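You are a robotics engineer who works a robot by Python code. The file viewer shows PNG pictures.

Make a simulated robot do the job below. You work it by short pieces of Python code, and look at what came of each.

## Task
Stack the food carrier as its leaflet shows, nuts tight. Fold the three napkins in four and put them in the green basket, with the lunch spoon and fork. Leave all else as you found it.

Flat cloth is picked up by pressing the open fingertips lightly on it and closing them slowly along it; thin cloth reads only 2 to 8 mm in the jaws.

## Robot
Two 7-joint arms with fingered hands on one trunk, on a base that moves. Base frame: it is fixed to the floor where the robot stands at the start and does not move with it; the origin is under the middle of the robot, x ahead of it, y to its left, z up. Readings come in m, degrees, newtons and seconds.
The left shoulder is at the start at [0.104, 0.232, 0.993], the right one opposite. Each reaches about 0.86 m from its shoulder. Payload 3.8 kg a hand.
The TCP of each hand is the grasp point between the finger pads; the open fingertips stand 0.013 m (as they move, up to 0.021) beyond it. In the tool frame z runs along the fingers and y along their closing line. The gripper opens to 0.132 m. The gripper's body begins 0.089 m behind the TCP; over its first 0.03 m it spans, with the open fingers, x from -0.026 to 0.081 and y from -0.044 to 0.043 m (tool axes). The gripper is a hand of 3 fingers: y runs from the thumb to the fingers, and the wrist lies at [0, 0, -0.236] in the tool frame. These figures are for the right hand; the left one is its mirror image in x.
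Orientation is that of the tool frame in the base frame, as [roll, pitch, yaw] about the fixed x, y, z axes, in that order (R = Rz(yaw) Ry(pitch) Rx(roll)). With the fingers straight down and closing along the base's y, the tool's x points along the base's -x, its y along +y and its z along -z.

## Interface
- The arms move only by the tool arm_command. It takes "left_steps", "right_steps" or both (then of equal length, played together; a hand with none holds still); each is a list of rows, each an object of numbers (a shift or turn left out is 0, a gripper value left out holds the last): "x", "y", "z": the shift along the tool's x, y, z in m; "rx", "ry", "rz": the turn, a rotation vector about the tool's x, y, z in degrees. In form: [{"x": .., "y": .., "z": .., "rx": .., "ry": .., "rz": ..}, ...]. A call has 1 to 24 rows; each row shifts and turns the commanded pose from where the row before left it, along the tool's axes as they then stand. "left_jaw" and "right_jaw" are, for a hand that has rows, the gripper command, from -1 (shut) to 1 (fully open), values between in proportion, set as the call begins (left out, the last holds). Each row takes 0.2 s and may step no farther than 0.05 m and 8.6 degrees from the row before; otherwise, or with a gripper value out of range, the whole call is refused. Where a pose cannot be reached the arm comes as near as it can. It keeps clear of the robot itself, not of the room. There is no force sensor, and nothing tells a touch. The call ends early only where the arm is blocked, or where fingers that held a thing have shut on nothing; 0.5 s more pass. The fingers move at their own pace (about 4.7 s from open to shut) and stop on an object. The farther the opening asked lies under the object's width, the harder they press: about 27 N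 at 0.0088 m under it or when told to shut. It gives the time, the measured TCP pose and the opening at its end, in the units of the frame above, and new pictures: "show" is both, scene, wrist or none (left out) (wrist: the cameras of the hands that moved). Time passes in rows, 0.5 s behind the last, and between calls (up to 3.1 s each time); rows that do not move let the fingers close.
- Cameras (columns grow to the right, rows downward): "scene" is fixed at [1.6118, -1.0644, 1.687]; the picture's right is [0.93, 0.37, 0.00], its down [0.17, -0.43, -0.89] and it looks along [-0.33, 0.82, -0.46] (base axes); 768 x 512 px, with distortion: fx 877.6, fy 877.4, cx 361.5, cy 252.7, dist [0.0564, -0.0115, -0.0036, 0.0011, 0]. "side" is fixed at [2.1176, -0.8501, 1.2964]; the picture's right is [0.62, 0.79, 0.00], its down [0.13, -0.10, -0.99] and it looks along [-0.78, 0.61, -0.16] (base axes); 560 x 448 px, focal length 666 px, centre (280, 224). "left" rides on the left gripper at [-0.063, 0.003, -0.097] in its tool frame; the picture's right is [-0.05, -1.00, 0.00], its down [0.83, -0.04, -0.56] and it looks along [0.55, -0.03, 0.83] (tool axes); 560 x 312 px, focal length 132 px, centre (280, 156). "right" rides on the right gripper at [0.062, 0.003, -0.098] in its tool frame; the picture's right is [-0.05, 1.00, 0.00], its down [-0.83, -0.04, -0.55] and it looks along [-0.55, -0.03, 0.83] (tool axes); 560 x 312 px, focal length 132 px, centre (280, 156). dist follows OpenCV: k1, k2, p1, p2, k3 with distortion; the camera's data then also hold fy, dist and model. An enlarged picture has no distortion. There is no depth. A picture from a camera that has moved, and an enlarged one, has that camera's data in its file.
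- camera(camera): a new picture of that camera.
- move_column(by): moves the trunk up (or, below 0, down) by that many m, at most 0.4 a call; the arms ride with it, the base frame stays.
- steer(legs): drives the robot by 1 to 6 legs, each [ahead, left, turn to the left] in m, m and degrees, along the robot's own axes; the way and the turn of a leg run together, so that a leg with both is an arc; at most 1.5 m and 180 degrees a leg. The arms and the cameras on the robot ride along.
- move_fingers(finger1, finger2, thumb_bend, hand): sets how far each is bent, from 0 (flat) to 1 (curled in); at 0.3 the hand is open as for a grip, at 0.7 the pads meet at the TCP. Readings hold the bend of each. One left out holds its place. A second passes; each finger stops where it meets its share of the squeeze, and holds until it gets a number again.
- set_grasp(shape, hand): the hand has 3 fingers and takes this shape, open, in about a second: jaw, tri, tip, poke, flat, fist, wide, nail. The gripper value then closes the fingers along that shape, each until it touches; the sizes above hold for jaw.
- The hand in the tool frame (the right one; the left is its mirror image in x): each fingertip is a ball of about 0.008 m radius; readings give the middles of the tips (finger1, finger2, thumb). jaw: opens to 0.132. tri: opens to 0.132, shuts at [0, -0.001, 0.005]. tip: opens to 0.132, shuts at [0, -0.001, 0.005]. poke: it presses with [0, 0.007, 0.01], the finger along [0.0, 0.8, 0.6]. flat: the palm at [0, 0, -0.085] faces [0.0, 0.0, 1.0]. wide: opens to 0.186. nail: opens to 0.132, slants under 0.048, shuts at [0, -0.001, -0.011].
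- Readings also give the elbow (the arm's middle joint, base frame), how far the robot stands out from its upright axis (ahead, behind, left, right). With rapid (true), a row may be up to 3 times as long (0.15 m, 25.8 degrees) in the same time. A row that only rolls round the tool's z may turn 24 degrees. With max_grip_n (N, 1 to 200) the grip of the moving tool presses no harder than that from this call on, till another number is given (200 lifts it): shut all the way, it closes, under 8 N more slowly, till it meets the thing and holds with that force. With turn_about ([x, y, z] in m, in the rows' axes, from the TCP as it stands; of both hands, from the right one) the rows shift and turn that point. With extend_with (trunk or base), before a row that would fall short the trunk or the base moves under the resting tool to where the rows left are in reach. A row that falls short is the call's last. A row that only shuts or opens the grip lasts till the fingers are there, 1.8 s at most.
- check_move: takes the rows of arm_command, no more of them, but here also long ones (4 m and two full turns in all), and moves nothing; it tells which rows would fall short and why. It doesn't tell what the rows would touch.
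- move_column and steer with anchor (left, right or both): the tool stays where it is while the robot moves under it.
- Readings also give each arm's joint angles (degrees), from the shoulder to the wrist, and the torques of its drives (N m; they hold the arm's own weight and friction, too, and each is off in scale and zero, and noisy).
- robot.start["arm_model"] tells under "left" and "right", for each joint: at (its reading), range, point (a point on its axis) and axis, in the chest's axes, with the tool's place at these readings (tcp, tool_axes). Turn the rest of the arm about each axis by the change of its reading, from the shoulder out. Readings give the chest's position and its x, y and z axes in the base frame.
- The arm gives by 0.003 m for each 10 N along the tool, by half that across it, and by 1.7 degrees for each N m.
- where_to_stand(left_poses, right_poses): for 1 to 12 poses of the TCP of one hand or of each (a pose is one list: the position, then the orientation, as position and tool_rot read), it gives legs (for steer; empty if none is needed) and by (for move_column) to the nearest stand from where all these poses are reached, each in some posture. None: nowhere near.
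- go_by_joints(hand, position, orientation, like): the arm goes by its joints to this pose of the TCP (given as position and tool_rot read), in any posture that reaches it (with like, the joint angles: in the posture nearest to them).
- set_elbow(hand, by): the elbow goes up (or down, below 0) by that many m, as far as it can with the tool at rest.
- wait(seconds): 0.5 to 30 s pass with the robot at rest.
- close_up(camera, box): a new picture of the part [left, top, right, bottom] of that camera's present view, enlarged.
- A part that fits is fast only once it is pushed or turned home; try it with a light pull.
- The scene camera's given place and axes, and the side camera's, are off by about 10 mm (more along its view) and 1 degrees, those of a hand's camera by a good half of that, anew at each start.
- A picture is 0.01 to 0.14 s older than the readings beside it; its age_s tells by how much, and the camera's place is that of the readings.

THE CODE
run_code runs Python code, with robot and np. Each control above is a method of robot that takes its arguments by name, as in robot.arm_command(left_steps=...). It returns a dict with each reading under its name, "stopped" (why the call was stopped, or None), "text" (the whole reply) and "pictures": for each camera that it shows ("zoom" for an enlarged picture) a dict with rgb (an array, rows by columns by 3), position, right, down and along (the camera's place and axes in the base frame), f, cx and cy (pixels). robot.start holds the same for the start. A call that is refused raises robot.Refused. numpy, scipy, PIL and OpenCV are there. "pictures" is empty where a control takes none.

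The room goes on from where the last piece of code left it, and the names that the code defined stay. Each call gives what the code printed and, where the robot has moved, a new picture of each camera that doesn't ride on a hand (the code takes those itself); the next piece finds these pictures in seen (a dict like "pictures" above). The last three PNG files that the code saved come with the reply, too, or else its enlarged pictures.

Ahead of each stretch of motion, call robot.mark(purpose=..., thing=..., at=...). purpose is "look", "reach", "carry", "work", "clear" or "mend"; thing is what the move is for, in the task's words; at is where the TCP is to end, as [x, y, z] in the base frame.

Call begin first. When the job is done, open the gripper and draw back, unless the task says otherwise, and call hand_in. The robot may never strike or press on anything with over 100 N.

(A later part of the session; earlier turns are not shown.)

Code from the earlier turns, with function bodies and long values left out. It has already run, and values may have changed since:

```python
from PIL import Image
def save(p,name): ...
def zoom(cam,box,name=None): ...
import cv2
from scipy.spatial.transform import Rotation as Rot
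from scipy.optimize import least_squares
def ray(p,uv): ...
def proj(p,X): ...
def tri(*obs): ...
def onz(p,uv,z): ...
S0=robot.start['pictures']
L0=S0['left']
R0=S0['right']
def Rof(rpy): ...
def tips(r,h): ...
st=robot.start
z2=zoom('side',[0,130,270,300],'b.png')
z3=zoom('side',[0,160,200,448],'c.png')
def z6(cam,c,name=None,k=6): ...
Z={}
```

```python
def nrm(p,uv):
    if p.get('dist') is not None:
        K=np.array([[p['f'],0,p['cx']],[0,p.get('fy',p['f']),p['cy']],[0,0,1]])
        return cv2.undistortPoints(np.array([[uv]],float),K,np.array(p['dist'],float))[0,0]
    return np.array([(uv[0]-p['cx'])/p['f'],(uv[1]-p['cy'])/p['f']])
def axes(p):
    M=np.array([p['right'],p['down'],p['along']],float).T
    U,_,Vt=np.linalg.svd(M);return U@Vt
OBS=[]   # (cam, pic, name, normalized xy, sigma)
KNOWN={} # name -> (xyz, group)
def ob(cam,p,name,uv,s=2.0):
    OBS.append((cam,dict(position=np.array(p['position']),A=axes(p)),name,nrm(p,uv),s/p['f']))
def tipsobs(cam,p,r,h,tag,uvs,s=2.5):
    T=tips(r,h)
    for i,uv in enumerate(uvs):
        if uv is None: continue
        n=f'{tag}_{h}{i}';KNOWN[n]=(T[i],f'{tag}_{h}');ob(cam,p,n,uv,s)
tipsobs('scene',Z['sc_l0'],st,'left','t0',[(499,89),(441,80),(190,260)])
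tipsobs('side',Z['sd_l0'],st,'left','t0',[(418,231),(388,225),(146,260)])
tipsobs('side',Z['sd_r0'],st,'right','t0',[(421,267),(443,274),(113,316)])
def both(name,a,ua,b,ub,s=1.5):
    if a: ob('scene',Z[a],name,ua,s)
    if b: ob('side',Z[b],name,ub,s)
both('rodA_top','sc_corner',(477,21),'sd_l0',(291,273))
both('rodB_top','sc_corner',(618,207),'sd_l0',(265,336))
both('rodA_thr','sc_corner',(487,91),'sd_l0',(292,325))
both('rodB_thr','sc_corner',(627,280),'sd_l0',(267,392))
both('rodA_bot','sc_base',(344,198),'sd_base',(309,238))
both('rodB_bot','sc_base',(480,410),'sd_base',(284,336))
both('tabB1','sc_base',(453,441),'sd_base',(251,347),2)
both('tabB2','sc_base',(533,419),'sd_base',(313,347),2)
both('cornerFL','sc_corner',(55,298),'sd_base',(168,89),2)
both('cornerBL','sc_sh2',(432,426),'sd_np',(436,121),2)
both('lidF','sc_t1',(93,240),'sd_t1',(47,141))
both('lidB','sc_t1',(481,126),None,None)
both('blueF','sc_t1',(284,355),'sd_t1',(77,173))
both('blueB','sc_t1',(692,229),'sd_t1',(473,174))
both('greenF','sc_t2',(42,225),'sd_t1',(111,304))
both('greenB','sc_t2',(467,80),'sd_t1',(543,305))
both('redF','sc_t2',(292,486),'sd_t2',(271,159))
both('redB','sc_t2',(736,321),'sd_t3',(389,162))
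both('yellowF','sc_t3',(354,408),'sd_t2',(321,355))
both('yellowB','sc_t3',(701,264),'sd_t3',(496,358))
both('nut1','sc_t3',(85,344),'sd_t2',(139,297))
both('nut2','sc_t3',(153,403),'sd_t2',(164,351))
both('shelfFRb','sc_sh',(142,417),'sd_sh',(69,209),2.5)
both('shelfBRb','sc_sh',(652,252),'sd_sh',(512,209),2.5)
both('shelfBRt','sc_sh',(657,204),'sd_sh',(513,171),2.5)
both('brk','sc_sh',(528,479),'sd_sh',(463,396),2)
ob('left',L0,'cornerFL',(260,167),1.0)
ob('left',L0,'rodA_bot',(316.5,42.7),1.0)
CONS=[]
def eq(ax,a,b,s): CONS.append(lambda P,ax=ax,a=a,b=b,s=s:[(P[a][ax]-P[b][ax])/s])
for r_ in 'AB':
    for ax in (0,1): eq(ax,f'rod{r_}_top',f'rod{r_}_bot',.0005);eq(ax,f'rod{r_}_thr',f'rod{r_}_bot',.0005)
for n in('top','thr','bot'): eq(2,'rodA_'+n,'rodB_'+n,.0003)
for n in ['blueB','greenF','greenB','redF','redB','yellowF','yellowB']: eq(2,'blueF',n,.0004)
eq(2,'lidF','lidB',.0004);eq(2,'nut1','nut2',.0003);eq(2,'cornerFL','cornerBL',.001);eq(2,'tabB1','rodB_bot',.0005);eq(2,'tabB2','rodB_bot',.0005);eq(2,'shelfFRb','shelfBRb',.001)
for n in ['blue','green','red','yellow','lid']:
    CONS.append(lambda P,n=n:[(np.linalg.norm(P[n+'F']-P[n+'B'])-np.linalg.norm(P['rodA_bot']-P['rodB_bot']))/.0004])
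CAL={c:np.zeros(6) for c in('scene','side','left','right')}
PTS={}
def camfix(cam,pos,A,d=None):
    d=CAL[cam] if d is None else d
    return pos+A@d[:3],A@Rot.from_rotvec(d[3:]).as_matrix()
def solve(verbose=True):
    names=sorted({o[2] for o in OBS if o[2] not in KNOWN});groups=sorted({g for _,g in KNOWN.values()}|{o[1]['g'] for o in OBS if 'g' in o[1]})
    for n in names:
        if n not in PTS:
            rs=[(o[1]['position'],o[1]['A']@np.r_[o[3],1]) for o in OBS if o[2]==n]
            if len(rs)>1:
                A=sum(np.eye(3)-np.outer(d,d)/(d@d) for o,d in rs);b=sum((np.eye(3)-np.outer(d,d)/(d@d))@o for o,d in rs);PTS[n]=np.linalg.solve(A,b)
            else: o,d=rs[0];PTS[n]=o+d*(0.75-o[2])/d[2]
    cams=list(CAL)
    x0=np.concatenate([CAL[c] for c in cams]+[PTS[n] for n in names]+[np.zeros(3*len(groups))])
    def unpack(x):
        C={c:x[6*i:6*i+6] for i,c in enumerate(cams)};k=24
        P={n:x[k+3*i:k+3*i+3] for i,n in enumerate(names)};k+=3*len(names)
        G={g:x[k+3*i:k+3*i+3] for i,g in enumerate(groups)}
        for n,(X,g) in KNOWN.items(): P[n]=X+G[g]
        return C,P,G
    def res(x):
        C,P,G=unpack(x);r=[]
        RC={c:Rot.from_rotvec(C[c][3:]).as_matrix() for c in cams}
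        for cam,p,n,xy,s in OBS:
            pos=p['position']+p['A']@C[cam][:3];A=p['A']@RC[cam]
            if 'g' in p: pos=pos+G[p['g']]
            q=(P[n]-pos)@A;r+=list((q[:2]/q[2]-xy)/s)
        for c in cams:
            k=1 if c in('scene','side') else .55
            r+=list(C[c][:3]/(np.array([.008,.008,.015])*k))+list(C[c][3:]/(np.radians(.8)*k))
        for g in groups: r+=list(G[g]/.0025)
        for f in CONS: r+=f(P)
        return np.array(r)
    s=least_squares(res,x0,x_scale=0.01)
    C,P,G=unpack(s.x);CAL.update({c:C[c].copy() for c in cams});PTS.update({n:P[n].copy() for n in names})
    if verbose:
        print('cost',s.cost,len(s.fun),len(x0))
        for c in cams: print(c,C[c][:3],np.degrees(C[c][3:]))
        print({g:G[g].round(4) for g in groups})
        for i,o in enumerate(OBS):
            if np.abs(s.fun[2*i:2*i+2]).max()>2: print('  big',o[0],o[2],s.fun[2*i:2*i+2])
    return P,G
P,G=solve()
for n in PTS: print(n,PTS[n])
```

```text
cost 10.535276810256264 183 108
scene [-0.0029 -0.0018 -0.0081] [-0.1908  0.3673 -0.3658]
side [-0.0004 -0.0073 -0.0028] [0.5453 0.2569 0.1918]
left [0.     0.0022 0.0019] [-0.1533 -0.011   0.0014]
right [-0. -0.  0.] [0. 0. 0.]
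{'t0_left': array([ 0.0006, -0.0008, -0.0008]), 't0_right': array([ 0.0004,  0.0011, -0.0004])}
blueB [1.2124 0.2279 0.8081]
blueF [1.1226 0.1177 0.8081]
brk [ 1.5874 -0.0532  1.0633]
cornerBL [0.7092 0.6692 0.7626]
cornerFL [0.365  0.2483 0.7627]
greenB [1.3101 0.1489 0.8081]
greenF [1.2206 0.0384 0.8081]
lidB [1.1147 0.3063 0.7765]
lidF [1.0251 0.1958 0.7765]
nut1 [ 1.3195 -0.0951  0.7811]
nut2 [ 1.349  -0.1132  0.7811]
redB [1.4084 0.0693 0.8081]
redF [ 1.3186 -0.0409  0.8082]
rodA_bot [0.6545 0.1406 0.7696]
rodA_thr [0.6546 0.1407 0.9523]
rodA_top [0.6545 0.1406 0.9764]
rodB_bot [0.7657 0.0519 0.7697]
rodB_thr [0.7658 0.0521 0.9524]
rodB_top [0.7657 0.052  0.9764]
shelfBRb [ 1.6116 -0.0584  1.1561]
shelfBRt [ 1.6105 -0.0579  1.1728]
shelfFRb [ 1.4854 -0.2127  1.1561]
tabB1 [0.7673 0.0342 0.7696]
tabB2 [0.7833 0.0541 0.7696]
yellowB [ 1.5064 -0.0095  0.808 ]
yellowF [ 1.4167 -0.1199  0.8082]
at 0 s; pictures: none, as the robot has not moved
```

```python
TH=np.radians(-39.1)
RT=Rot.from_euler('z',TH).as_matrix()   # table -> base
def W(t): return np.asarray(t,float)@RT.T
def T(w): return np.asarray(w,float)@RT
def fix(cam,p):
    pos,A=camfix(cam,np.array(p['position'],float),axes(p))
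    q=dict(p);q.update(position=pos,right=A[:,0],down=A[:,1],along=A[:,2]);return q
for n in PTS: print(n,T(PTS[n]))
ZT=0.7627
def ortho(p,u0,u1,v0,v1,z,res=0.001):
    us=np.arange(u0,u1,res);vs=np.arange(v1,v0,-res)
    UU,VV=np.meshgrid(us,vs);X=W(np.stack([UU,VV,np.full_like(UU,z)],-1).reshape(-1,3))
    uv=proj(p,X).reshape(*UU.shape,2).astype(np.float32)
    front=((X-p['position'])@p['along']).reshape(UU.shape)>0
    im=cv2.remap(np.ascontiguousarray(p['rgb']),uv[...,0],uv[...,1],cv2.INTER_CUBIC);im[~front]=0
    return im
def grid(im,u0,u1,v0,v1,res,step=0.05):
    im=im.copy()
    for u in np.arange(np.ceil(u0/step)*step,u1,step):
        x=int(round((u-u0)/res));cv2.line(im,(x,0),(x,8),(255,255,0),1);cv2.putText(im,'%.2f'%u,(x-14,20),0,.35,(255,255,0),1)
        for v in np.arange(np.ceil(v0/step)*step,v1,step):
            y=int(round((v1-v)/res));cv2.drawMarker(im,(x,y),(255,255,0),cv2.MARKER_CROSS,5)
    for v in np.arange(np.ceil(v0/step)*step,v1,step):
        y=int(round((v1-v)/res));cv2.putText(im,'%.2f'%v,(2,y+4),0,.35,(255,255,0),1)
    return im
im=ortho(fix('scene',S0['scene']),0.05,1.35,0.35,1.05,ZT,0.001)
Image.fromarray(grid(im,0.05,1.35,0.35,1.05,0.001)).save('a.png')
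sc=lambda k:fix('scene',Z[k]);sd=lambda k:fix('side',Z[k])
print('shelf L',T(onz(sc('sc_sh2'),(298,86),1.156)))
for uv in [(168,89),(7,447)]: print('front edge',T(onz(sd('sd_base'),uv,ZT)))
print('basket rim')
for uv in [(48,290),(460,157),(662,415),(250,215),(560,287),(100,402),(540,474)]: print(T(onz(sc('sc_bk'),uv,ZT+.06)))
for uv in [(30,295),(120,141),(512,150),(500,308)]: print(T(onz(sd('sd_bk'),uv,ZT+.06)))
print(T(onz(sd('sd_bk'),(260,417),ZT)))
```

```text
blueB [0.7972 0.9415 0.8081]
blueF [0.797  0.7993 0.8081]
brk [1.2655 0.9599 1.0633]
cornerBL [0.1283 0.9666 0.7626]
cornerFL [0.1267 0.4229 0.7627]
greenB [0.9228 0.9418 0.8081]
greenF [0.9231 0.7996 0.8081]
lidB [0.6719 0.9407 0.7765]
lidF [0.672  0.7985 0.7765]
nut1 [1.0839 0.7583 0.7811]
nut2 [1.1183 0.7629 0.7811]
redB [1.0493 0.9421 0.8081]
redF [1.049  0.7999 0.8082]
rodA_bot [0.4192 0.5219 0.7696]
rodA_thr [0.4193 0.522  0.9523]
rodA_top [0.4192 0.5219 0.9764]
rodB_bot [0.5615 0.5232 0.7697]
rodB_thr [0.5614 0.5234 0.9524]
rodB_top [0.5615 0.5233 0.9764]
shelfBRb [1.2875 0.9711 1.1561]
shelfBRt [1.2863 0.9708 1.1728]
shelfFRb [1.2869 0.7717 1.1561]
tabB1 [0.574  0.5105 0.7696]
tabB2 [0.5738 0.536  0.7696]
yellowB [1.1751 0.9427 0.808 ]
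yellowF [1.1751 0.8004 0.8082]
shelf L [0.3864 0.7704 1.156 ]
front edge [0.1271 0.4227 0.7627]
front edge [0.6772 0.4242 0.7627]
basket rim
[0.8821 0.4604 0.8227]
[0.8827 0.6921 0.8227]
[1.109  0.686  0.8227]
[0.8748 0.5729 0.8227]
[1.0038 0.688  0.8227]
[0.9726 0.4554 0.8227]
[1.1158 0.6166 0.8227]
[1.0977 0.4506 0.8227]
[0.8763 0.4622 0.8227]
[0.8901 0.6983 0.8227]
[1.1114 0.6886 0.8227]
[1.1084 0.5674 0.7627]
at 0 s; pictures: a.png
```

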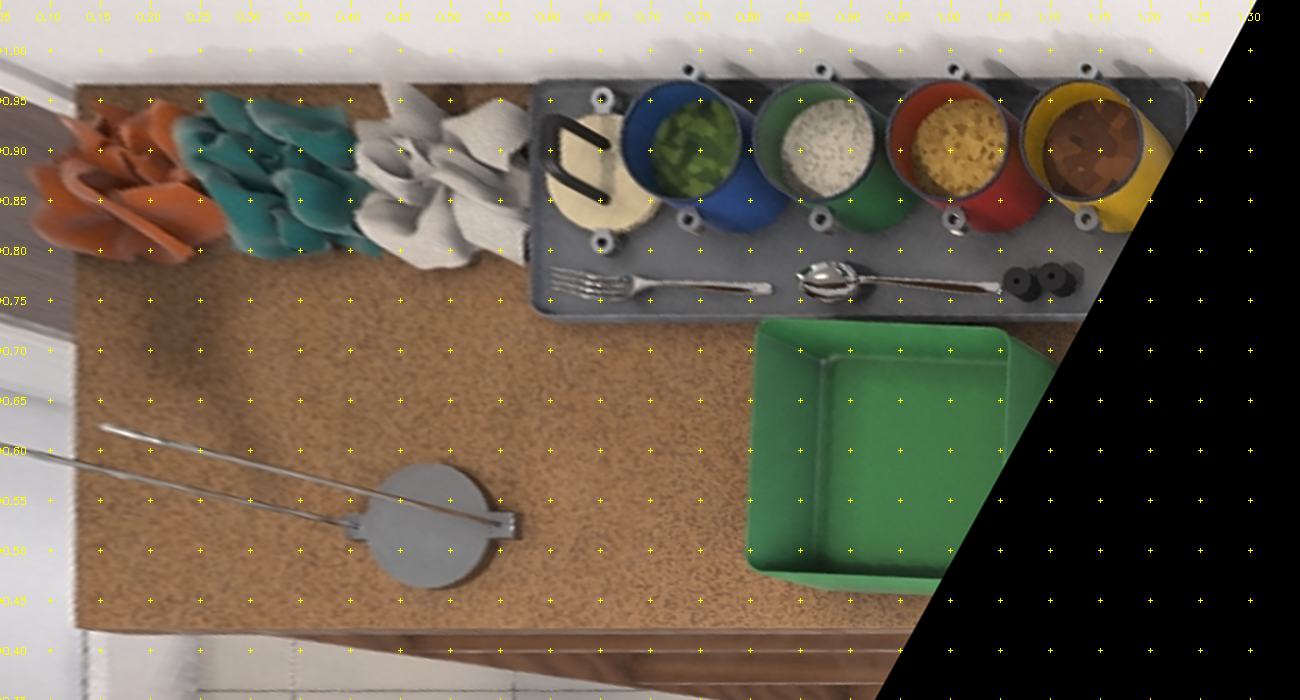

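```python
def circ(p,c,r,n=200):
    a=np.linspace(0,2*np.pi,n);return proj(p,np.asarray(c)+np.stack([r*np.cos(a),r*np.sin(a),0*a],-1))
def fitcirc(obs,c0,r0):
    def res(x):
        out=[]
        for p,uvs in obs:
            for uv in uvs:
                X=onz(p,uv,x[2]);C=circ(p,x[:3],x[3],1500);d=np.linalg.norm(C-np.array(uv),axis=1).min()
                out.append(d*np.sign(np.linalg.norm(X[:2]-x[:2])-x[3]))
        return out
    s=least_squares(res,np.r_[c0,r0],x_scale=.001,diff_step=1e-4);return s.x,s.fun
x,f=fitcirc([(sc('sc_t1'),[(299,282),(685,272),(490,171),(490,388)]),(sd('sd_t1'),[(113,158),(439,162),(275,107),(275,217)])],W([.797,.8705,.815]),.055);print(T(x[:3]),x[3],f)
x,f=fitcirc([(sc('sc_base'),[(209,322),(607,275),(460,197),(360,408)]),(sd('sd_base'),[(155,289),(438,285),(330,245),(330,327)])],W([.49,.5226,.772]),.06);print(T(x[:3]),x[3],f)
x,f=fitcirc([(sc('sc_t3'),[(44,345),(126,346),(85,317),(85,373)]),(sd('sd_t2'),[(92,297),(186,298),(139,277),(139,318)])],W([1.084,.758,.781]),.014);print(T(x[:3]),x[3],f)
# heights
def zat(p,uv,xy):
    o,d=ray(p,uv);t=((np.asarray(xy)[:2]-o[:2])@d[:2])/(d[:2]@d[:2]);return (o+t*d)[2]
cam=T(fix('scene',S0['scene'])['position']);cams=T(fix('side',S0['side'])['position']);print(cam,cams)
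def near(c,r,cam):
    d=cam[:2]-np.array(c[:2]);d/=np.linalg.norm(d);return W(np.r_[np.array(c[:2])+r*d,0])
print('red bottom',zat(sc('sc_t3'),(305,318),near((1.049,.871),.055,cam)))
print('nut bottom',zat(sd('sd_t2'),(164,417),near((1.118,.763),.014,cams)))
print('lug bottom',zat(sd('sd_t2'),(321,397),near((1.175,.8),.0115,cams)))
print('handle top',zat(sd('sd_t1'),(230,39),W([.672,.87,0])),zat(sd('sd_t1'),(230,69),W([.672,.87,0])))
for uv in [(217,212),(365,168)]: print('handle foot',T(onz(sc('sc_t1'),uv,.7745)))
# robot body in the side picture
z3f=fix('side',z3);z2f=fix('side',z2)
def ony(p,uv,y):
    o,d=ray(p,uv);return o+d*(y-o[1])/d[1]
for n,uv,y in [('Rknee axle',(100,376),-.16),('Rknee front',(148,365),-.06),('Lknee front',(240,350),.16),('belly front',(207,190),.05),('belly',(160,200),0),('eye',(178,162),0)]: print(n,ony(z3f,uv,y))
wl=np.array(st['left_position'])+[0,0,.236];print(proj(z2f,[wl,wl+[0,0,.04]]))
def pose(t,phi,tilt=0):
    # tool down, closing line (thumb->fingers) at phi deg in the table frame
    y=W([np.cos(np.radians(phi)),np.sin(np.radians(phi)),0]);z=np.array([0,0,-1.]);R=np.stack([np.cross(y,z),y,z],1)
    R=R@Rot.from_euler('y',tilt,degrees=True).as_matrix()
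    return W(t),R
def pl(p): return [float(a) for a in np.r_[p[0],Rot.from_matrix(p[1]).as_euler('xyz',degrees=True)]]
for phi in (45,135,225,315):
    r=robot.where_to_stand(right_poses=[pl(pose([u,.871,.795],phi)) for u in (.797,1.175)]+[pl(pose([.49,.5226,z],phi+90)) for z in (.8,.985)])
    print(phi,r['text'])
```

```text
[0.7965 0.8708 0.813 ] 0.058311343677944834 [-0.4721 -0.7832  0.1866  0.4882  0.4018  0.45    0.6595  0.3573]
[0.4902 0.5225 0.7699] 0.06201469340075965 [ 0.4383  0.4412 -0.1433 -0.7217  0.1032 -0.2153 -1.0177 -0.425 ]
[1.0839 0.7583 0.7809] 0.013640601728055368 [ 0.3205  0.1406 -0.2713  0.1699 -0.0582  0.1772 -0.3557 -0.625 ]
[1.9262 0.185  1.6924] [2.1811 0.6754 1.3041]
red bottom 0.7661069036408602
nut bottom 0.7683052564731627
lug bottom 0.8019608969990901
handle top 0.8181728847353897 0.8059874111480878
handle foot [0.6735 0.842  0.7745]
handle foot [0.6733 0.8963 0.7745]
Rknee axle [ 0.1571 -0.16    0.4373]
Rknee front [ 0.1587 -0.06    0.4342]
Lknee front [0.1393 0.16   0.4036]
belly front [0.2344 0.05   0.8021]
belly [0.1163 0.     0.7658]
eye [0.2131 0.     0.863 ]
[[474.5047  96.4704]
 [474.0755  66.675 ]]
45 legs: [[0.675, -0.375, 0.0], [0.0, 0.0, 90.0]]
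by: 0.0
135 legs: [[0.675, -0.375, 0.0], [0.0, 0.0, 90.0]]
by: 0.0
225 legs: [[0.675, -0.375, 0.0], [0.0, 0.0, 90.0]]
by: 0.0
315 legs: [[0.675, -0.375, 0.0], [0.0, 0.0, 90.0]]
by: 0.0
at 0 s; pictures: scene, side
```

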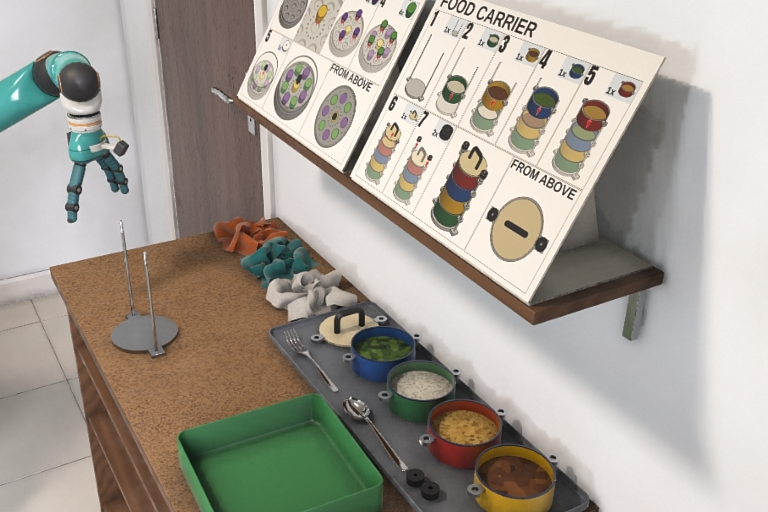

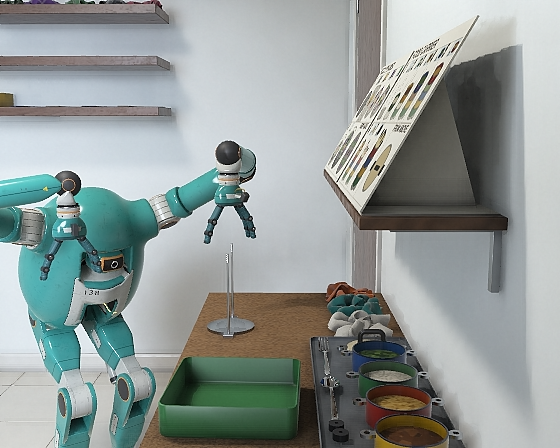

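```python
AM=st['arm_model']
def skew(a): return np.array([[0,-a[2],a[1]],[a[2],0,-a[0]],[-a[1],a[0],0]])
ARM={}
for h in('left','right'):
    m=AM[h];ax=np.array(m['axis']);ax/=np.linalg.norm(ax,axis=1)[:,None]
    U_,_,V_=np.linalg.svd(np.array(m['tool_axes']).T)
    ARM[h]=dict(q0=np.radians(m['at']),lim=np.radians(m['range']),pt=np.array(m['point']),ax=ax,K=[skew(a) for a in ax],tcp=np.array(m['tcp']),R=U_@V_)
def fk(h,q):
    a=ARM[h];R=np.eye(3);t=np.zeros(3);pts=[];axs=[]
    for i in range(7):
        pts.append(R@a['pt'][i]+t);axs.append(R@a['ax'][i])
        d=q[i]-a['q0'][i];K=a['K'][i];Ri=np.eye(3)+np.sin(d)*K+(1-np.cos(d))*K@K
        t=t+R@(a['pt'][i]-Ri@a['pt'][i]);R=R@Ri
    return R@a['tcp']+t,R@a['R'],np.array(pts),np.array(axs)
def chest(r): 
    U_,_,V_=np.linalg.svd(np.array(r['chest axes']).T);return np.array(r['chest position']),U_@V_
cp,cR=chest(st)
for h in ARM:
    p,R,pts,axs=fk(h,ARM[h]['q0']);print(cp+cR@p,Rot.from_matrix(cR@R).as_euler('xyz',degrees=True),'\n',cp+pts@cR.T, np.linalg.norm(pts[3]-pts[1]),np.linalg.norm(pts[5]-pts[3]))
def ik(h,pos,R,ch,q,iters=60):
    cp,cR=ch;pt=cR.T@(pos-cp);Rt=cR.T@R;q=np.array(q,float);lim=ARM[h]['lim'];lo=lim[:,0]+.03;hi=lim[:,1]-.03
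    for i in range(iters):
        p,Rc,pts,axs=fk(h,q);e=np.r_[pt-p,.3*Rot.from_matrix(Rt@Rc.T).as_rotvec()]
        if np.linalg.norm(e)<2e-4:break
        J=np.r_[np.cross(axs,p-pts).T,.3*axs.T]
        for k in range(3):
            dq=J.T@np.linalg.solve(J@J.T+1e-4*np.eye(6),e)
            bad=((q<=lo)&(dq<0))|((q>=hi)&(dq>0))
            if not bad.any():break
            J[:,bad]=0
        q=np.clip(q+dq*min(1,.3/max(np.abs(dq).max(),1e-9)),lo,hi)
    return q,np.linalg.norm(e),cp+pts@cR.T
def chest_at(u,v,hd,ch0=(cp,cR)):
    Rz=Rot.from_euler('z',hd-39.1,degrees=True).as_matrix()
    return W([u,v,0])+Rz@ch0[0],Rz@ch0[1]
for t in ([.7,.871,.795],[.7,.93,.795],[.7,.96,.795],[.7,1.0,.795],[.7,1.05,.795]):
    r=robot.where_to_stand(right_poses=[pl(pose(t,45))]);r2=robot.where_to_stand(right_poses=[pl(pose(np.array(t)+[.1,0,0],45))],left_poses=[pl(pose(np.array(t)-[.1,0,0],45))])
    for rr in (r,r2):
        print(t,rr['text'].replace('\n',' '), T([rr['legs'][0][0],rr['legs'][0][1],0]) if rr.get('legs') else None)
```

```text
[0.5562 0.201  0.9747] [-179.6439    0.096  -179.6999] 
 [[0.0755 0.1738 0.9682]
 [0.1039 0.2315 0.9934]
 [0.1684 0.2878 1.0382]
 [0.337  0.3959 1.1465]
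 [0.4189 0.3474 1.1761]
 [0.5557 0.2024 1.211 ]
 [0.5558 0.2021 1.156 ]] 0.3237155695977566 0.2990683199538192
[ 0.3854 -0.2029  0.8995] [-179.7558   -0.1353 -179.541 ] 
 [[ 0.0755 -0.174   0.9682]
 [ 0.1062 -0.233   0.9867]
 [ 0.155  -0.3123  1.0127]
 [ 0.2903 -0.4806  1.0848]
 [ 0.338  -0.3968  1.1103]
 [ 0.3861 -0.2018  1.1358]
 [ 0.3859 -0.2021  1.0809]] 0.323762536436815 0.29914700399636296
[0.7, 0.871, 0.795] legs: [[0.6, -0.3, 0.0], [0.0, 0.0, 90.0]] by: 0.0 [0.6548 0.1456 0.    ]
[0.7, 0.871, 0.795] legs: None by: None None
[0.7, 0.93, 0.795] legs: [[0.6, -0.3, 0.0], [0.0, 0.0, 90.0]] by: 0.0 [0.6548 0.1456 0.    ]
[0.7, 0.93, 0.795] legs: None by: None None
[0.7, 0.96, 0.795] legs: [[0.6, -0.3, 0.0], [0.0, 0.0, 90.0]] by: 0.0 [0.6548 0.1456 0.    ]
[0.7, 0.96, 0.795] legs: None by: None None
[0.7, 1.0, 0.795] legs: None by: None None
[0.7, 1.0, 0.795] legs: None by: None None
[0.7, 1.05, 0.795] legs: None by: None None
[0.7, 1.05, 0.795] legs: None by: None None
at 0 s; pictures: scene, side
```

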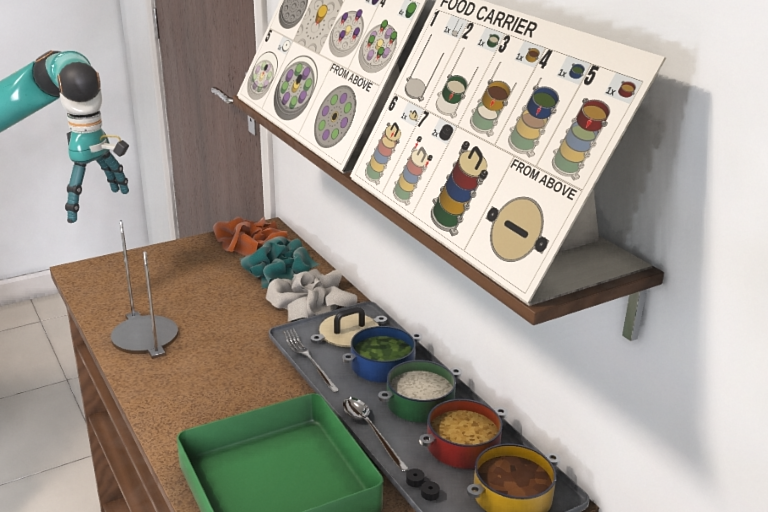

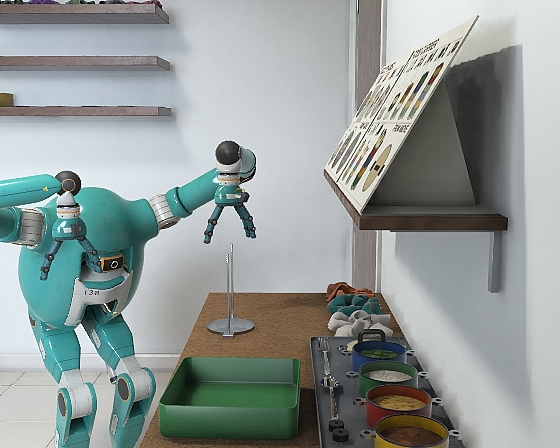

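```python
Lf=fix('left',L0);Rf=fix('right',R0)
print(tri((Lf,(291,163)),(z3f,(205,350))),tri((Lf,(325.5,165)),(z3f,(118,375))))
print('eye',tri((Lf,(328.5,233)),(z3f,(178,162))))
print('body c',ony(z3f,(127,152),0))
for uv in [(288,140),(309,139)]: print('toe',onz(Lf,uv,0.02))
for uv in [(288,19),(304,18),(327,16),(343,14)]: print('toe',onz(Rf,uv,0.02))
print('unit foot',T(onz(Rf,(353,75),0)),T(onz(Rf,(261,180),0)))
def margin(h,q): l=ARM[h]['lim'];return np.degrees(np.minimum(q-l[:,0],l[:,1]-q)).min()
for stand in [(.76,.135,129),(.79,.135,125),(.80,.14,120),(.82,.14,129)]:
    ch=chest_at(*stand);print(stand)
    for ph,ph2 in((135,225),(225,315),(225,135)):
        q=ARM['right']['q0']
        for t,phi in [([.75,.65,.9],ph),([.923,.871,.806],ph),([1.175,.871,.806],ph),([1.175,.871,.866],ph),([.797,.871,.866],ph),([.672,.87,.81],ph),([.6,.65,.98],ph),([.49,.5226,.99],ph2),([.49,.5226,.81],ph2)]:
            q,e,pts=ik('right',*pose(t,phi),ch,q,200)
            if stand[0]==.79: print('  ',t,phi,np.degrees(q).round(),round(e,4),T(pts[3]))
            elif e>1e-3 or q[3]<.5: print('  ',t,phi,'fail' if e>1e-3 else 'straight',round(np.degrees(q[3])))
```

```text
(array([0.1135, 0.0969, 0.4073]), [0.0086, 0.0086]) (array([ 0.1246, -0.1122,  0.416 ]), [0.0013, 0.0013])
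eye (array([0.1721, 0.0185, 0.8532]), [0.0004, 0.0004])
body c [-0.0505  0.      0.8407]
toe [0.086 0.097 0.02 ]
toe [ 0.1055 -0.0876  0.02  ]
toe [ 0.1095 -0.1523  0.02  ]
toe [ 0.1096 -0.0686  0.02  ]
toe [0.1078 0.0505 0.02  ]
toe [0.1043 0.1319 0.02  ]
unit foot [0.1295 0.4435 0.    ] [1.267  0.4585 0.    ]
(0.76, 0.135, 129)
(0.79, 0.135, 125)
   [0.75, 0.65, 0.9] 135 [133.  91. -76. 118. 113. -98.  48.] 0.0 [1.0442 0.6384 1.0839]
   [0.923, 0.871, 0.806] 135 [117. 100. -86.  78. 104. -87.  -5.] 0.0 [1.0905 0.6234 1.051 ]
   [1.175, 0.871, 0.806] 135 [109. 113. -94.  55. 113. -85. -45.] 0.0 [1.1488 0.5735 1.058 ]
   [1.175, 0.871, 0.866] 135 [114. 113. -85.  50. 105. -96. -45.] 0.0 [1.1445 0.5761 1.0628]
   [0.797, 0.871, 0.866] 135 [123.  83. -77.  70. 100. -99.   5.] 0.0002 [1.0045 0.6613 1.0526]
   [0.672, 0.87, 0.81] 135 [121.  64. -79.  57.  97. -93.  10.] 0.0 [0.8992 0.6766 1.026 ]
   [0.6, 0.65, 0.98] 135 [ 140.   62.  -71.   87.  111. -108.   51.] 0.0002 [0.8804 0.6519 1.1119]
   [0.49, 0.5226, 0.99] 225 [ 142.   37.  -63.   78.  107. -111.  -22.] 0.0002 [0.7533 0.6047 1.1106]
   [0.49, 0.5226, 0.81] 225 [125.  39. -71.  94.  95. -95. -16.] 0.0 [0.7641 0.6381 1.015 ]
   [0.75, 0.65, 0.9] 225 [ 127.   91.  -68.  118.  112. -100.  -41.] 0.0 [1.0422 0.6427 1.0732]
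   [0.923, 0.871, 0.806] 225 [110. 100. -77.  78. 103. -88. -95.] 0.0 [1.0918 0.6241 1.0447]
   [1.175, 0.871, 0.806] 225 [ 101.  113.  -87.   55.  115.  -84. -135.] 0.0 [1.1482 0.5736 1.0594]
   [1.175, 0.871, 0.866] 225 [ 106.  113.  -78.   50.  106.  -96. -135.] 0.0 [1.1442 0.576  1.0638]
   [0.797, 0.871, 0.866] 225 [ 117.   82.  -68.   70.   96. -102.  -84.] 0.0 [1.0036 0.6642 1.0391]
   [0.672, 0.87, 0.81] 225 [118.  63. -70.  57.  92. -96. -80.] 0.0 [0.8988 0.6781 1.0119]
   [0.6, 0.65, 0.98] 225 [ 135.   60.  -63.   87.  107. -113.  -37.] 0.0 [0.8718 0.6582 1.0919]
   [0.49, 0.5226, 0.99] 315 [ 140.   36.  -60.   78.  105. -113. -111.] 0.0 [0.7487 0.6058 1.1015]
   [0.49, 0.5226, 0.81] 315 [ 123.   38.  -67.   94.   93.  -98. -106.] 0.0 [0.7624 0.6382 1.0025]
   [0.75, 0.65, 0.9] 225 [ 127.   91.  -68.  118.  112. -100.  -41.] 0.0 [1.0422 0.6427 1.0732]
   [0.923, 0.871, 0.806] 225 [110. 100. -77.  78. 103. -88. -95.] 0.0 [1.0918 0.6241 1.0447]
   [1.175, 0.871, 0.806] 225 [ 101.  113.  -87.   55.  115.  -84. -135.] 0.0 [1.1482 0.5736 1.0594]
   [1.175, 0.871, 0.866] 225 [ 106.  113.  -78.   50.  106.  -96. -135.] 0.0 [1.1442 0.576  1.0638]
   [0.797, 0.871, 0.866] 225 [ 117.   82.  -68.   70.   96. -102.  -84.] 0.0 [1.0036 0.6642 1.0391]
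   [0.672, 0.87, 0.81] 225 [118.  63. -70.  57.  92. -96. -80.] 0.0 [0.8988 0.6781 1.0119]
   [0.6, 0.65, 0.98] 225 [ 135.   60.  -63.   87.  107. -113.  -37.] 0.0 [0.8718 0.6582 1.0919]
   [0.49, 0.5226, 0.99] 135 [ 148.   40.  -74.   78.  114. -105.   66.] 0.0 [0.7659 0.5978 1.1388]
   [0.49, 0.5226, 0.81] 135 [132.  41. -81.  94. 102. -87.  72.] 0.0 [0.7677 0.6335 1.0537]
(0.8, 0.14, 120)
(0.82, 0.14, 129)
at 0 s; pictures: none, as the robot has not moved
```

```python
def leg_to(r,u,v,hd):
    x,y,h=r['robot x, y, heading'];tgt=W([u,v,0])[:2];th=np.radians(((hd-39.1-h)+180)%360-180)
    c,s=np.cos(np.radians(h)),np.sin(np.radians(h));d=np.array([[c,s],[-s,c]])@(tgt-[x,y])
    if abs(th)>1e-4:
        V=np.array([[np.sin(th),-(1-np.cos(th))],[1-np.cos(th),np.sin(th)]])/th;d=np.linalg.solve(V,d)
    return [float(d[0]),float(d[1]),float(np.degrees(th))]
lg=leg_to(st,.79,.15,125);print(lg)
def sweep(r,lg,pts):
    x,y,h=r['robot x, y, heading'];out=[];Rh=Rot.from_euler('z',h,degrees=True).as_matrix();loc=(pts-[x,y,0])@Rh
    for s in np.linspace(1e-6,1,41):
        th=np.radians(lg[2])*s+1e-9;V=np.array([[np.sin(th),-(1-np.cos(th))],[1-np.cos(th),np.sin(th)]])/th;d=V@np.array(lg[:2])*s
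        out.append(T((loc@Rot.from_euler('z',th).as_matrix().T+np.r_[d,0])@Rh.T+[x,y,0]))
    return np.array(out)
pp=np.r_[tips(st,'left'),tips(st,'right'),[[0,0,0]],[st['right_elbow']],[st['left_elbow']]]
o=sweep(st,lg,pp)
for i in range(len(pp)): print(i,o[-1,i],[np.linalg.norm(o[:,i,:2]-c,axis=1).min().round(3) for c in([.419,.522],[.5615,.523])],o[:,i,:2].min(0),o[:,i,:2].max(0))
```

```text
[0.2852887843949962, -0.8363806474108529, 85.80000000000003]
0 [0.2365 0.4578 0.9691] [np.float64(0.159), np.float64(0.298)] [0.2266 0.4578] [0.2676 0.5721]
1 [0.2516 0.4376 0.9694] [np.float64(0.174), np.float64(0.315)] [0.2269 0.4376] [0.2516 0.5556]
2 [0.3658 0.5335 0.972 ] [np.float64(0.045), np.float64(0.186)] [0.3526 0.4487] [0.3766 0.5335]
3 [0.6798 0.5283 0.8938] [np.float64(0.261), np.float64(0.118)] [0.3704 0.1353] [0.681  0.5283]
4 [0.6664 0.5479 0.8942] [np.float64(0.249), np.float64(0.107)] [0.3889 0.1501] [0.6698 0.5479]
5 [0.794  0.6248 0.8961] [np.float64(0.389), np.float64(0.248)] [0.475  0.0284] [0.8104 0.6248]
6 [0.7875 0.149  0.    ] [np.float64(0.524), np.float64(0.437)] [ 0.     -0.0905] [0.7875 0.149 ]
7 [1.0152 0.6616 1.0851] [np.float64(0.612), np.float64(0.471)] [ 0.5279 -0.1895] [1.034  0.6616]
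8 [0.27   0.1987 1.1471] [np.float64(0.356), np.float64(0.436)] [0.0109 0.1987] [0.27   0.5198]
at 0 s; pictures: none, as the robot has not moved
```

```python
from scipy.spatial.transform import Slerp
LAST={'r':st}
def meas(h,r=None):
    r=r or LAST['r'];return np.array(r[h+'_position'],float),Rof(r[h+'_tool_rot'])
CMD={h:meas(h) for h in('left','right')}
def sync(*hs):
    for h in hs or('left','right'): CMD[h]=meas(h)
def interp(a,b,t):
    return a[0]+(b[0]-a[0])*t, a[1]@Rot.from_rotvec(Rot.from_matrix(a[1].T@b[1]).as_rotvec()*t).as_matrix()
def ang(a,b): return np.degrees(Rot.from_matrix(a.T@b).magnitude())
def dense(wps,blend=0.03):
    out=[wps[0]];n=len(wps);bl=blend if hasattr(blend,'__len__') else [blend]*n
    cur=wps[0]
    for i in range(1,n):
        if i<n-1 and bl[i-1]>0:
            l0=max(np.linalg.norm(wps[i][0]-wps[i-1][0]),1e-6);l1=max(np.linalg.norm(wps[i+1][0]-wps[i][0]),1e-6)
            a=interp(wps[i],wps[i-1],min(.5,bl[i-1]/l0));b=interp(wps[i],wps[i+1],min(.5,bl[i-1]/l1))
            out+=[interp(cur,a,t) for t in np.linspace(0,1,21)[1:]]
            out+=[interp(interp(a,wps[i],t),interp(wps[i],b,t),t) for t in np.linspace(0,1,13)[1:]];cur=b
        else:
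            out+=[interp(cur,wps[i],t) for t in np.linspace(0,1,21)[1:]];cur=wps[i]
    return out
def plan(start,wps,step=0.045,astep=8.0,blend=0.03,n=None,ease=True):
    D=dense([start]+list(wps),blend)
    ds=np.array([max(np.linalg.norm(b[0]-a[0])/step,ang(a[1],b[1])/astep,1e-9) for a,b in zip(D,D[1:])]);s=np.r_[0,np.cumsum(ds)];L=s[-1]
    def prof(n):
        w=np.ones(n)
        if ease and n>=3: w[0]=w[-1]=.5
        return w
    if n is None:
        n=1
        while prof(n).sum()<L-1e-6:n+=1
    w=prof(n);ss=np.cumsum(w)/w.sum()*L;out=[]
    for x in ss:
        i=min(np.searchsorted(s,x,side='right')-1,len(ds)-1);out.append(interp(D[i],D[i+1],min(1,(x-s[i])/ds[i])))
    return out
def rows_of(start,poses):
    rows=[];a=start
    for b in poses:
        d=a[1].T@(b[0]-a[0]);r=Rot.from_matrix(a[1].T@b[1]).as_rotvec(degrees=True)
        rows.append({k:round(float(v),6) for k,v in zip(('x','y','z','rx','ry','rz'),np.r_[d,r])});a=b
    return rows
def phi_of(R): y=T(R[:,1]);return np.degrees(np.arctan2(y[1],y[0]))%360
def show(r=None,hs=('left','right')):
    r=r or LAST['r'];print('t',r['time'],'stopped',r['stopped'])
    for h in hs:
        p,R=meas(h,r);print(' ',h,'T',T(p),'phi %.1f'%phi_of(R),'z',T(R[:,2]).round(3),'w',r[h+'_width'],'err',T(p-CMD[h][0]).round(4),'%.1f'%ang(R,CMD[h][1]),'q',np.round(r[h+'_joint angles']),'elb',T(r[h+'_elbow']).round(3))
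def play(P,jaw={},**kw):
    n=max(len(v) for v in P.values());P={h:list(v)+[v[-1]]*(n-len(v)) for h,v in P.items()}
    k=int(np.ceil(n/24));m=int(np.ceil(n/k))
    for i in range(0,n,m):
        a=dict(kw)
        for h,v in P.items():
            a[h+'_steps']=rows_of(CMD[h],v[i:i+m])
            if h in jaw and i==0:a[h+'_jaw']=float(jaw[h])
        r=robot.arm_command(**a);LAST['r']=r
        for h,v in P.items(): CMD[h]=v[i:i+m][-1]
        if r['stopped']:
            print('STOPPED',r['stopped']);print(r['text']);sync(*P);break
    show(r,list(P));return r
def go(h,wps,jaw=None,step=.045,astep=8.,blend=.03,n=None,ease=True,**kw):
    return play({h:plan(CMD[h],wps,step,astep,blend,n,ease)},{} if jaw is None else {h:jaw},**kw)
def chk(h,wps):
    return robot.check_move(**{h+'_steps':rows_of(CMD[h],wps)})['text']
def mark(purpose,thing,t): robot.mark(purpose=purpose,thing=thing,at=[float(a) for a in W(t)])
def J(w): return w/0.066-1
tgt=(np.array([0.40,0.27,0.985]),CMD['left'][1])
robot.mark(purpose='clear',thing='food carrier rods',at=[0.40,0.27,0.985])
r=go('left',[tgt])
mark('reach','green tin',[.735,.582,.9])
r=robot.steer(legs=[lg]);LAST['r']=r;sync();print(r['text']);show()
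x,y,h=r['robot x, y, heading'];print(T([x,y,0]),h+39.1)
```

```text
t 1.5 stopped None
  left T [0.1399 0.4618 0.9849] phi 129.4 z [ 0.006 -0.004 -1.   ] w 0.132 err [-0.0002 -0.     -0.0001] 0.0 q [153.  95. -82. 117. -56. 107. -30.] elb [-0.132  0.537  1.118]
time: 9.1
left_position: [0.4651, 0.0449, 0.9846]
left_tool_rot: [-179.6, 0.0, -94.5]
left_width: 0.132
left_shape: jaw
left_bend: [0.3, 0.3, 0.3]
left_fingertips: [[-0.0125, 0.0741, 0.0052], [0.0127, 0.0734, 0.0049], [0.0002, -0.0752, 0.0033]]
left_joint angles: [153.1, 94.7, -82.4, 116.9, -56.2, 106.7, -30.3]
left_joint torques: [8.84, -2.71, 5.6, -2.72, 0.1, 0.2, 0.1]
left_elbow: [0.223, -0.1, 1.118]
right_position: [0.9351, -0.0087, 0.8994]
right_tool_rot: [-179.8, -0.2, -94.3]
right_width: 0.132
right_shape: jaw
right_bend: [0.3, 0.3, 0.3]
right_fingertips: [[0.0122, 0.0742, 0.0057], [-0.0115, 0.0738, 0.0052], [-0.0003, -0.0748, 0.0039]]
right_joint angles: [131.7, 86.1, -67.4, 129.6, 117.2, -97.5, -14.3]
right_joint torques: [12.14, 1.69, 5.27, -2.7, 0.01, 0.06, -0.08]
right_elbow: [1.2038, -0.1271, 1.0851]
trunk travel left (down, up): [-0.276, 0.205]
robot x, y, heading: [0.6963, -0.3789, 85.0]
stands out: [0.49, 0.29, 0.57, 0.54]
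chest position: [0.7059, -0.3173, 0.9799]
chest axes: [[0.0687, 0.8273, -0.5576], [-0.9966, 0.0826, -0.0001], [0.046, 0.5557, 0.8301]]
cut short: leg 1
t 9.1 stopped None
  left T [0.3326 0.3282 0.9846] phi 214.6 z [ 0.006  0.004 -1.   ] w 0.132 err [0. 0. 0.] 0.0 q [153.  95. -82. 117. -56. 107. -30.] elb [0.236 0.063 1.118]
  right T [0.7312 0.583  0.8994] phi 214.8 z [ 0.005 -0.001 -1.   ] w 0.132 err [0. 0. 0.] 0.0 q [132.  86. -67. 130. 117. -98. -14.] elb [1.014 0.661 1.085]
[0.7793 0.1451 0.    ] 124.1
at 9 s; pictures: scene, side
```

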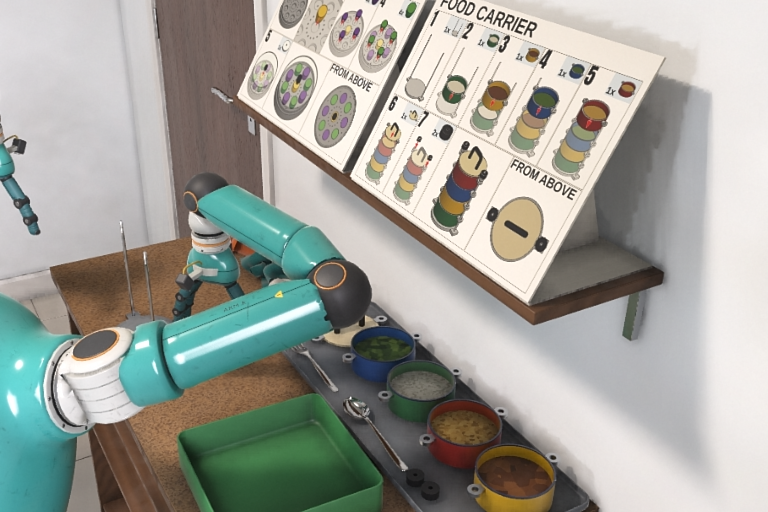

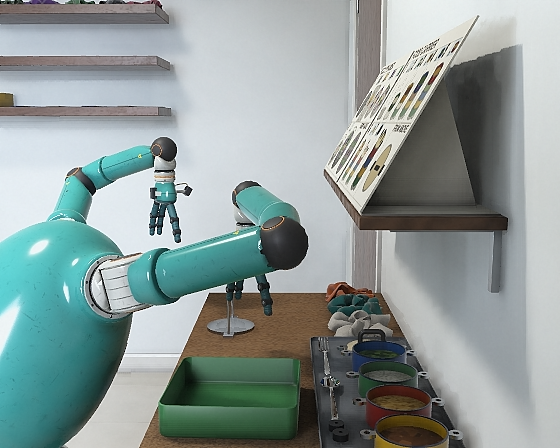

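```python
def P_(cam,X): return proj(fix(cam,S0[cam]),X)[0]
def look(cam,t,k=6,name=None,world=False,marks=None):
    X=np.array(t) if world else W(t)
    base=S0[cam] if cam in('scene','side') else robot.camera(camera=cam)['pictures'][cam]
    p=z6(cam,proj(fix(cam,base),X)[0],None,k)
    if name: draw(fix(cam,p),name,marks)
    return p
def draw(p,name,marks=None,scale=1,lines=None):
    im=np.ascontiguousarray(p['rgb']).copy()
    if scale!=1: im=cv2.resize(im,None,fx=scale,fy=scale,interpolation=cv2.INTER_CUBIC)
    if marks is not None:
        for uv in proj(p,np.array(marks)):
            if np.abs(uv).max()<5000: cv2.drawMarker(im,tuple(int(round((a+.5)*scale-.5)) for a in uv),(255,0,255),cv2.MARKER_CROSS,7,1)
    for L in lines or []:
        uv=(proj(p,np.array(L))+.5)*scale-.5
        if np.abs(uv).max()<2e4: cv2.polylines(im,[np.round(uv*8).astype(np.int32)],False,(255,0,255),1,cv2.LINE_AA,3)
    Image.fromarray(im).save(name)
r1=LAST['r']
Z['sc_1']=look('scene',[.52,.53,.93],5,'a.png',marks=np.r_[tips(r1,'right'),[PTS['rodA_top'],PTS['rodB_top']]])
Z['sd_1']=look('side',[.6,.55,.92],6,'b.png',marks=np.r_[tips(r1,'right')])
Z['sd_1l']=look('side',[.33,.33,1.0],6,'c.png',marks=np.r_[tips(r1,'left')])
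print(proj(sc('sc_1'),tips(r1,'right')),proj(sd('sd_1'),tips(r1,'right')),proj(sd('sd_1l'),tips(r1,'left')))
```

```text
[[534.4387 546.1964]
 [577.3144 512.2746]
 [929.4409 631.8842]] [[215.7964 337.8106]
 [269.1444 327.8827]
 [451.147  416.877 ]] [[236.6632 245.0909]
 [188.7535 249.6374]
 [344.5623 286.5473]]
at 9 s; pictures: a.png, b.png, c.png
```

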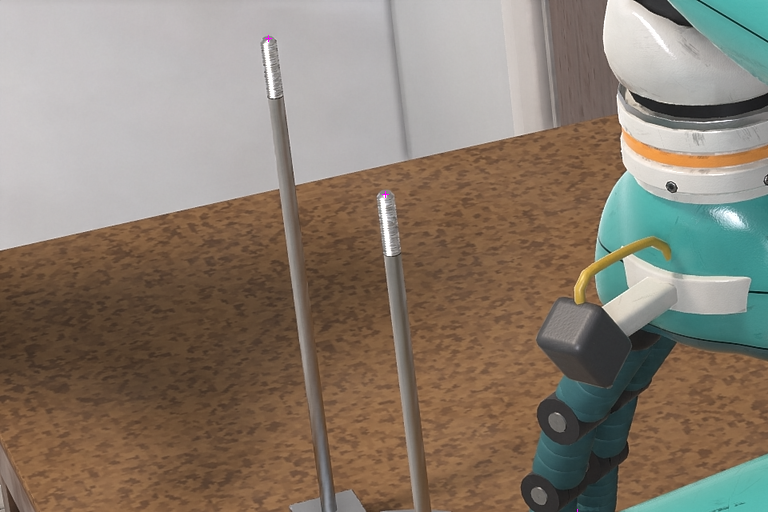

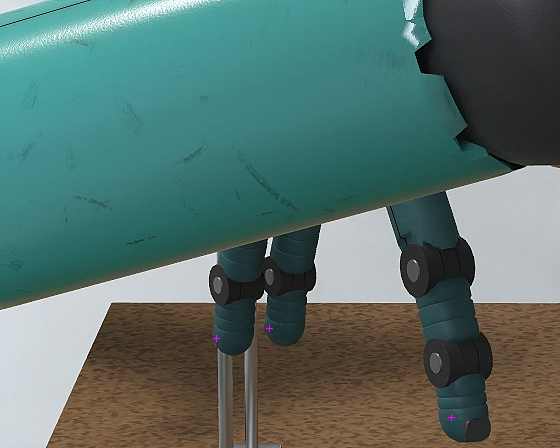

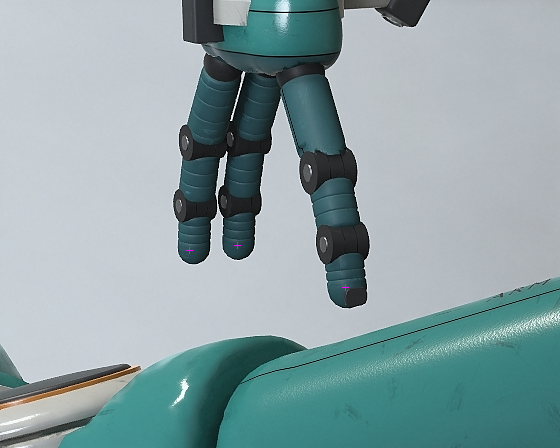

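```python
def hand(c,name,scale=2,marks=None,lines=None):
    p=robot.camera(camera=c)['pictures'][c];draw(fix(c,p),name,marks,scale,lines);return p
R1=hand('right','a.png',marks=[PTS[n] for n in PTS if n[:3] in('rod','lid','blu','gre','cor')])
L1=hand('left','b.png',marks=[PTS[n] for n in PTS if n[:3] in('rod','cor')])
```

```text
at 9 s; pictures: a.png, b.png
```

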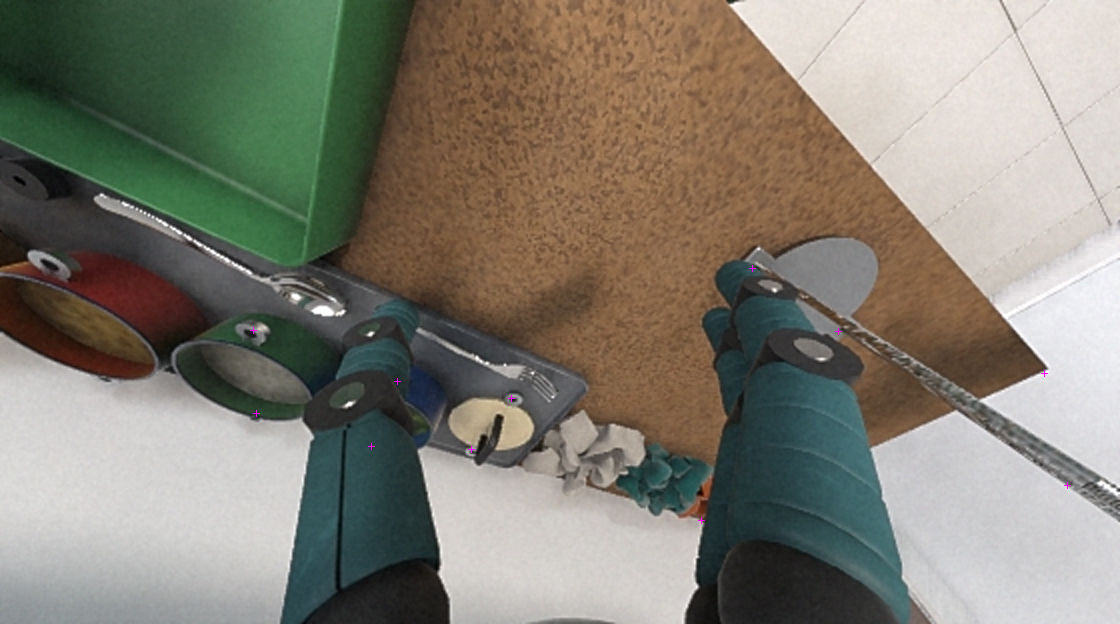

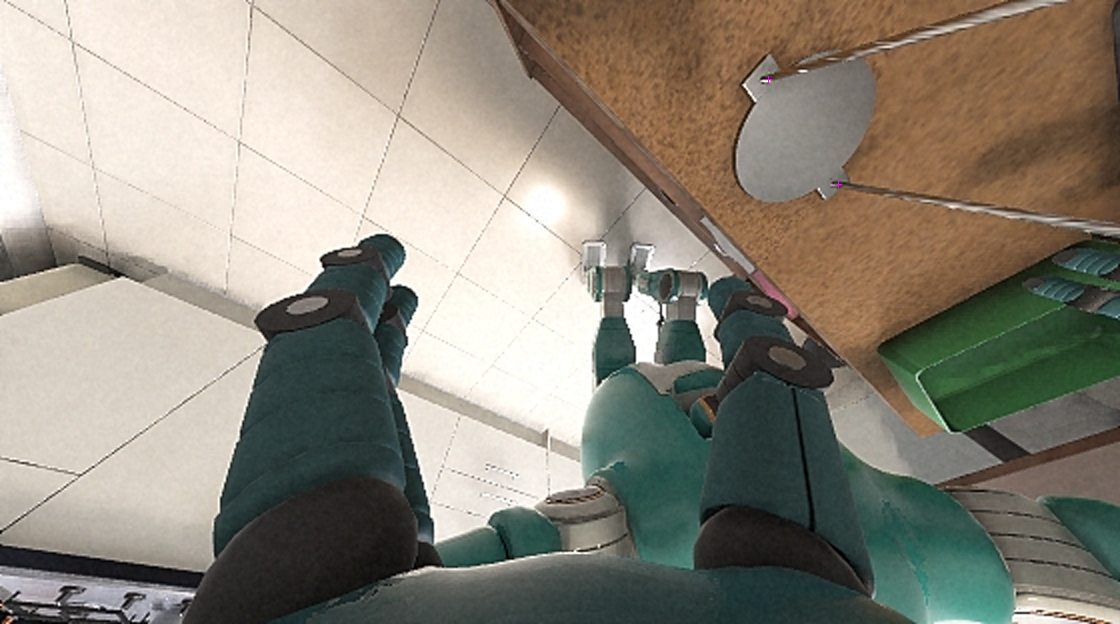

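```python
def hz(c,cen,k,name,marks=None):
    p=z6(c,cen,None,k);draw(fix(c,p),name,marks,2);return p
allp=lambda:[PTS[n] for n in PTS]
Z['r1a']=hz('right',(90,140),3,'a.png',allp())
Z['r1b']=hz('right',(235,185),4,'b.png',allp()+list(tips(r1,'right')))
Z['r1c']=hz('right',(440,160),3,'c.png',allp()+list(tips(r1,'right')))
```

```text
at 9 s; pictures: a.png, b.png, c.png
```

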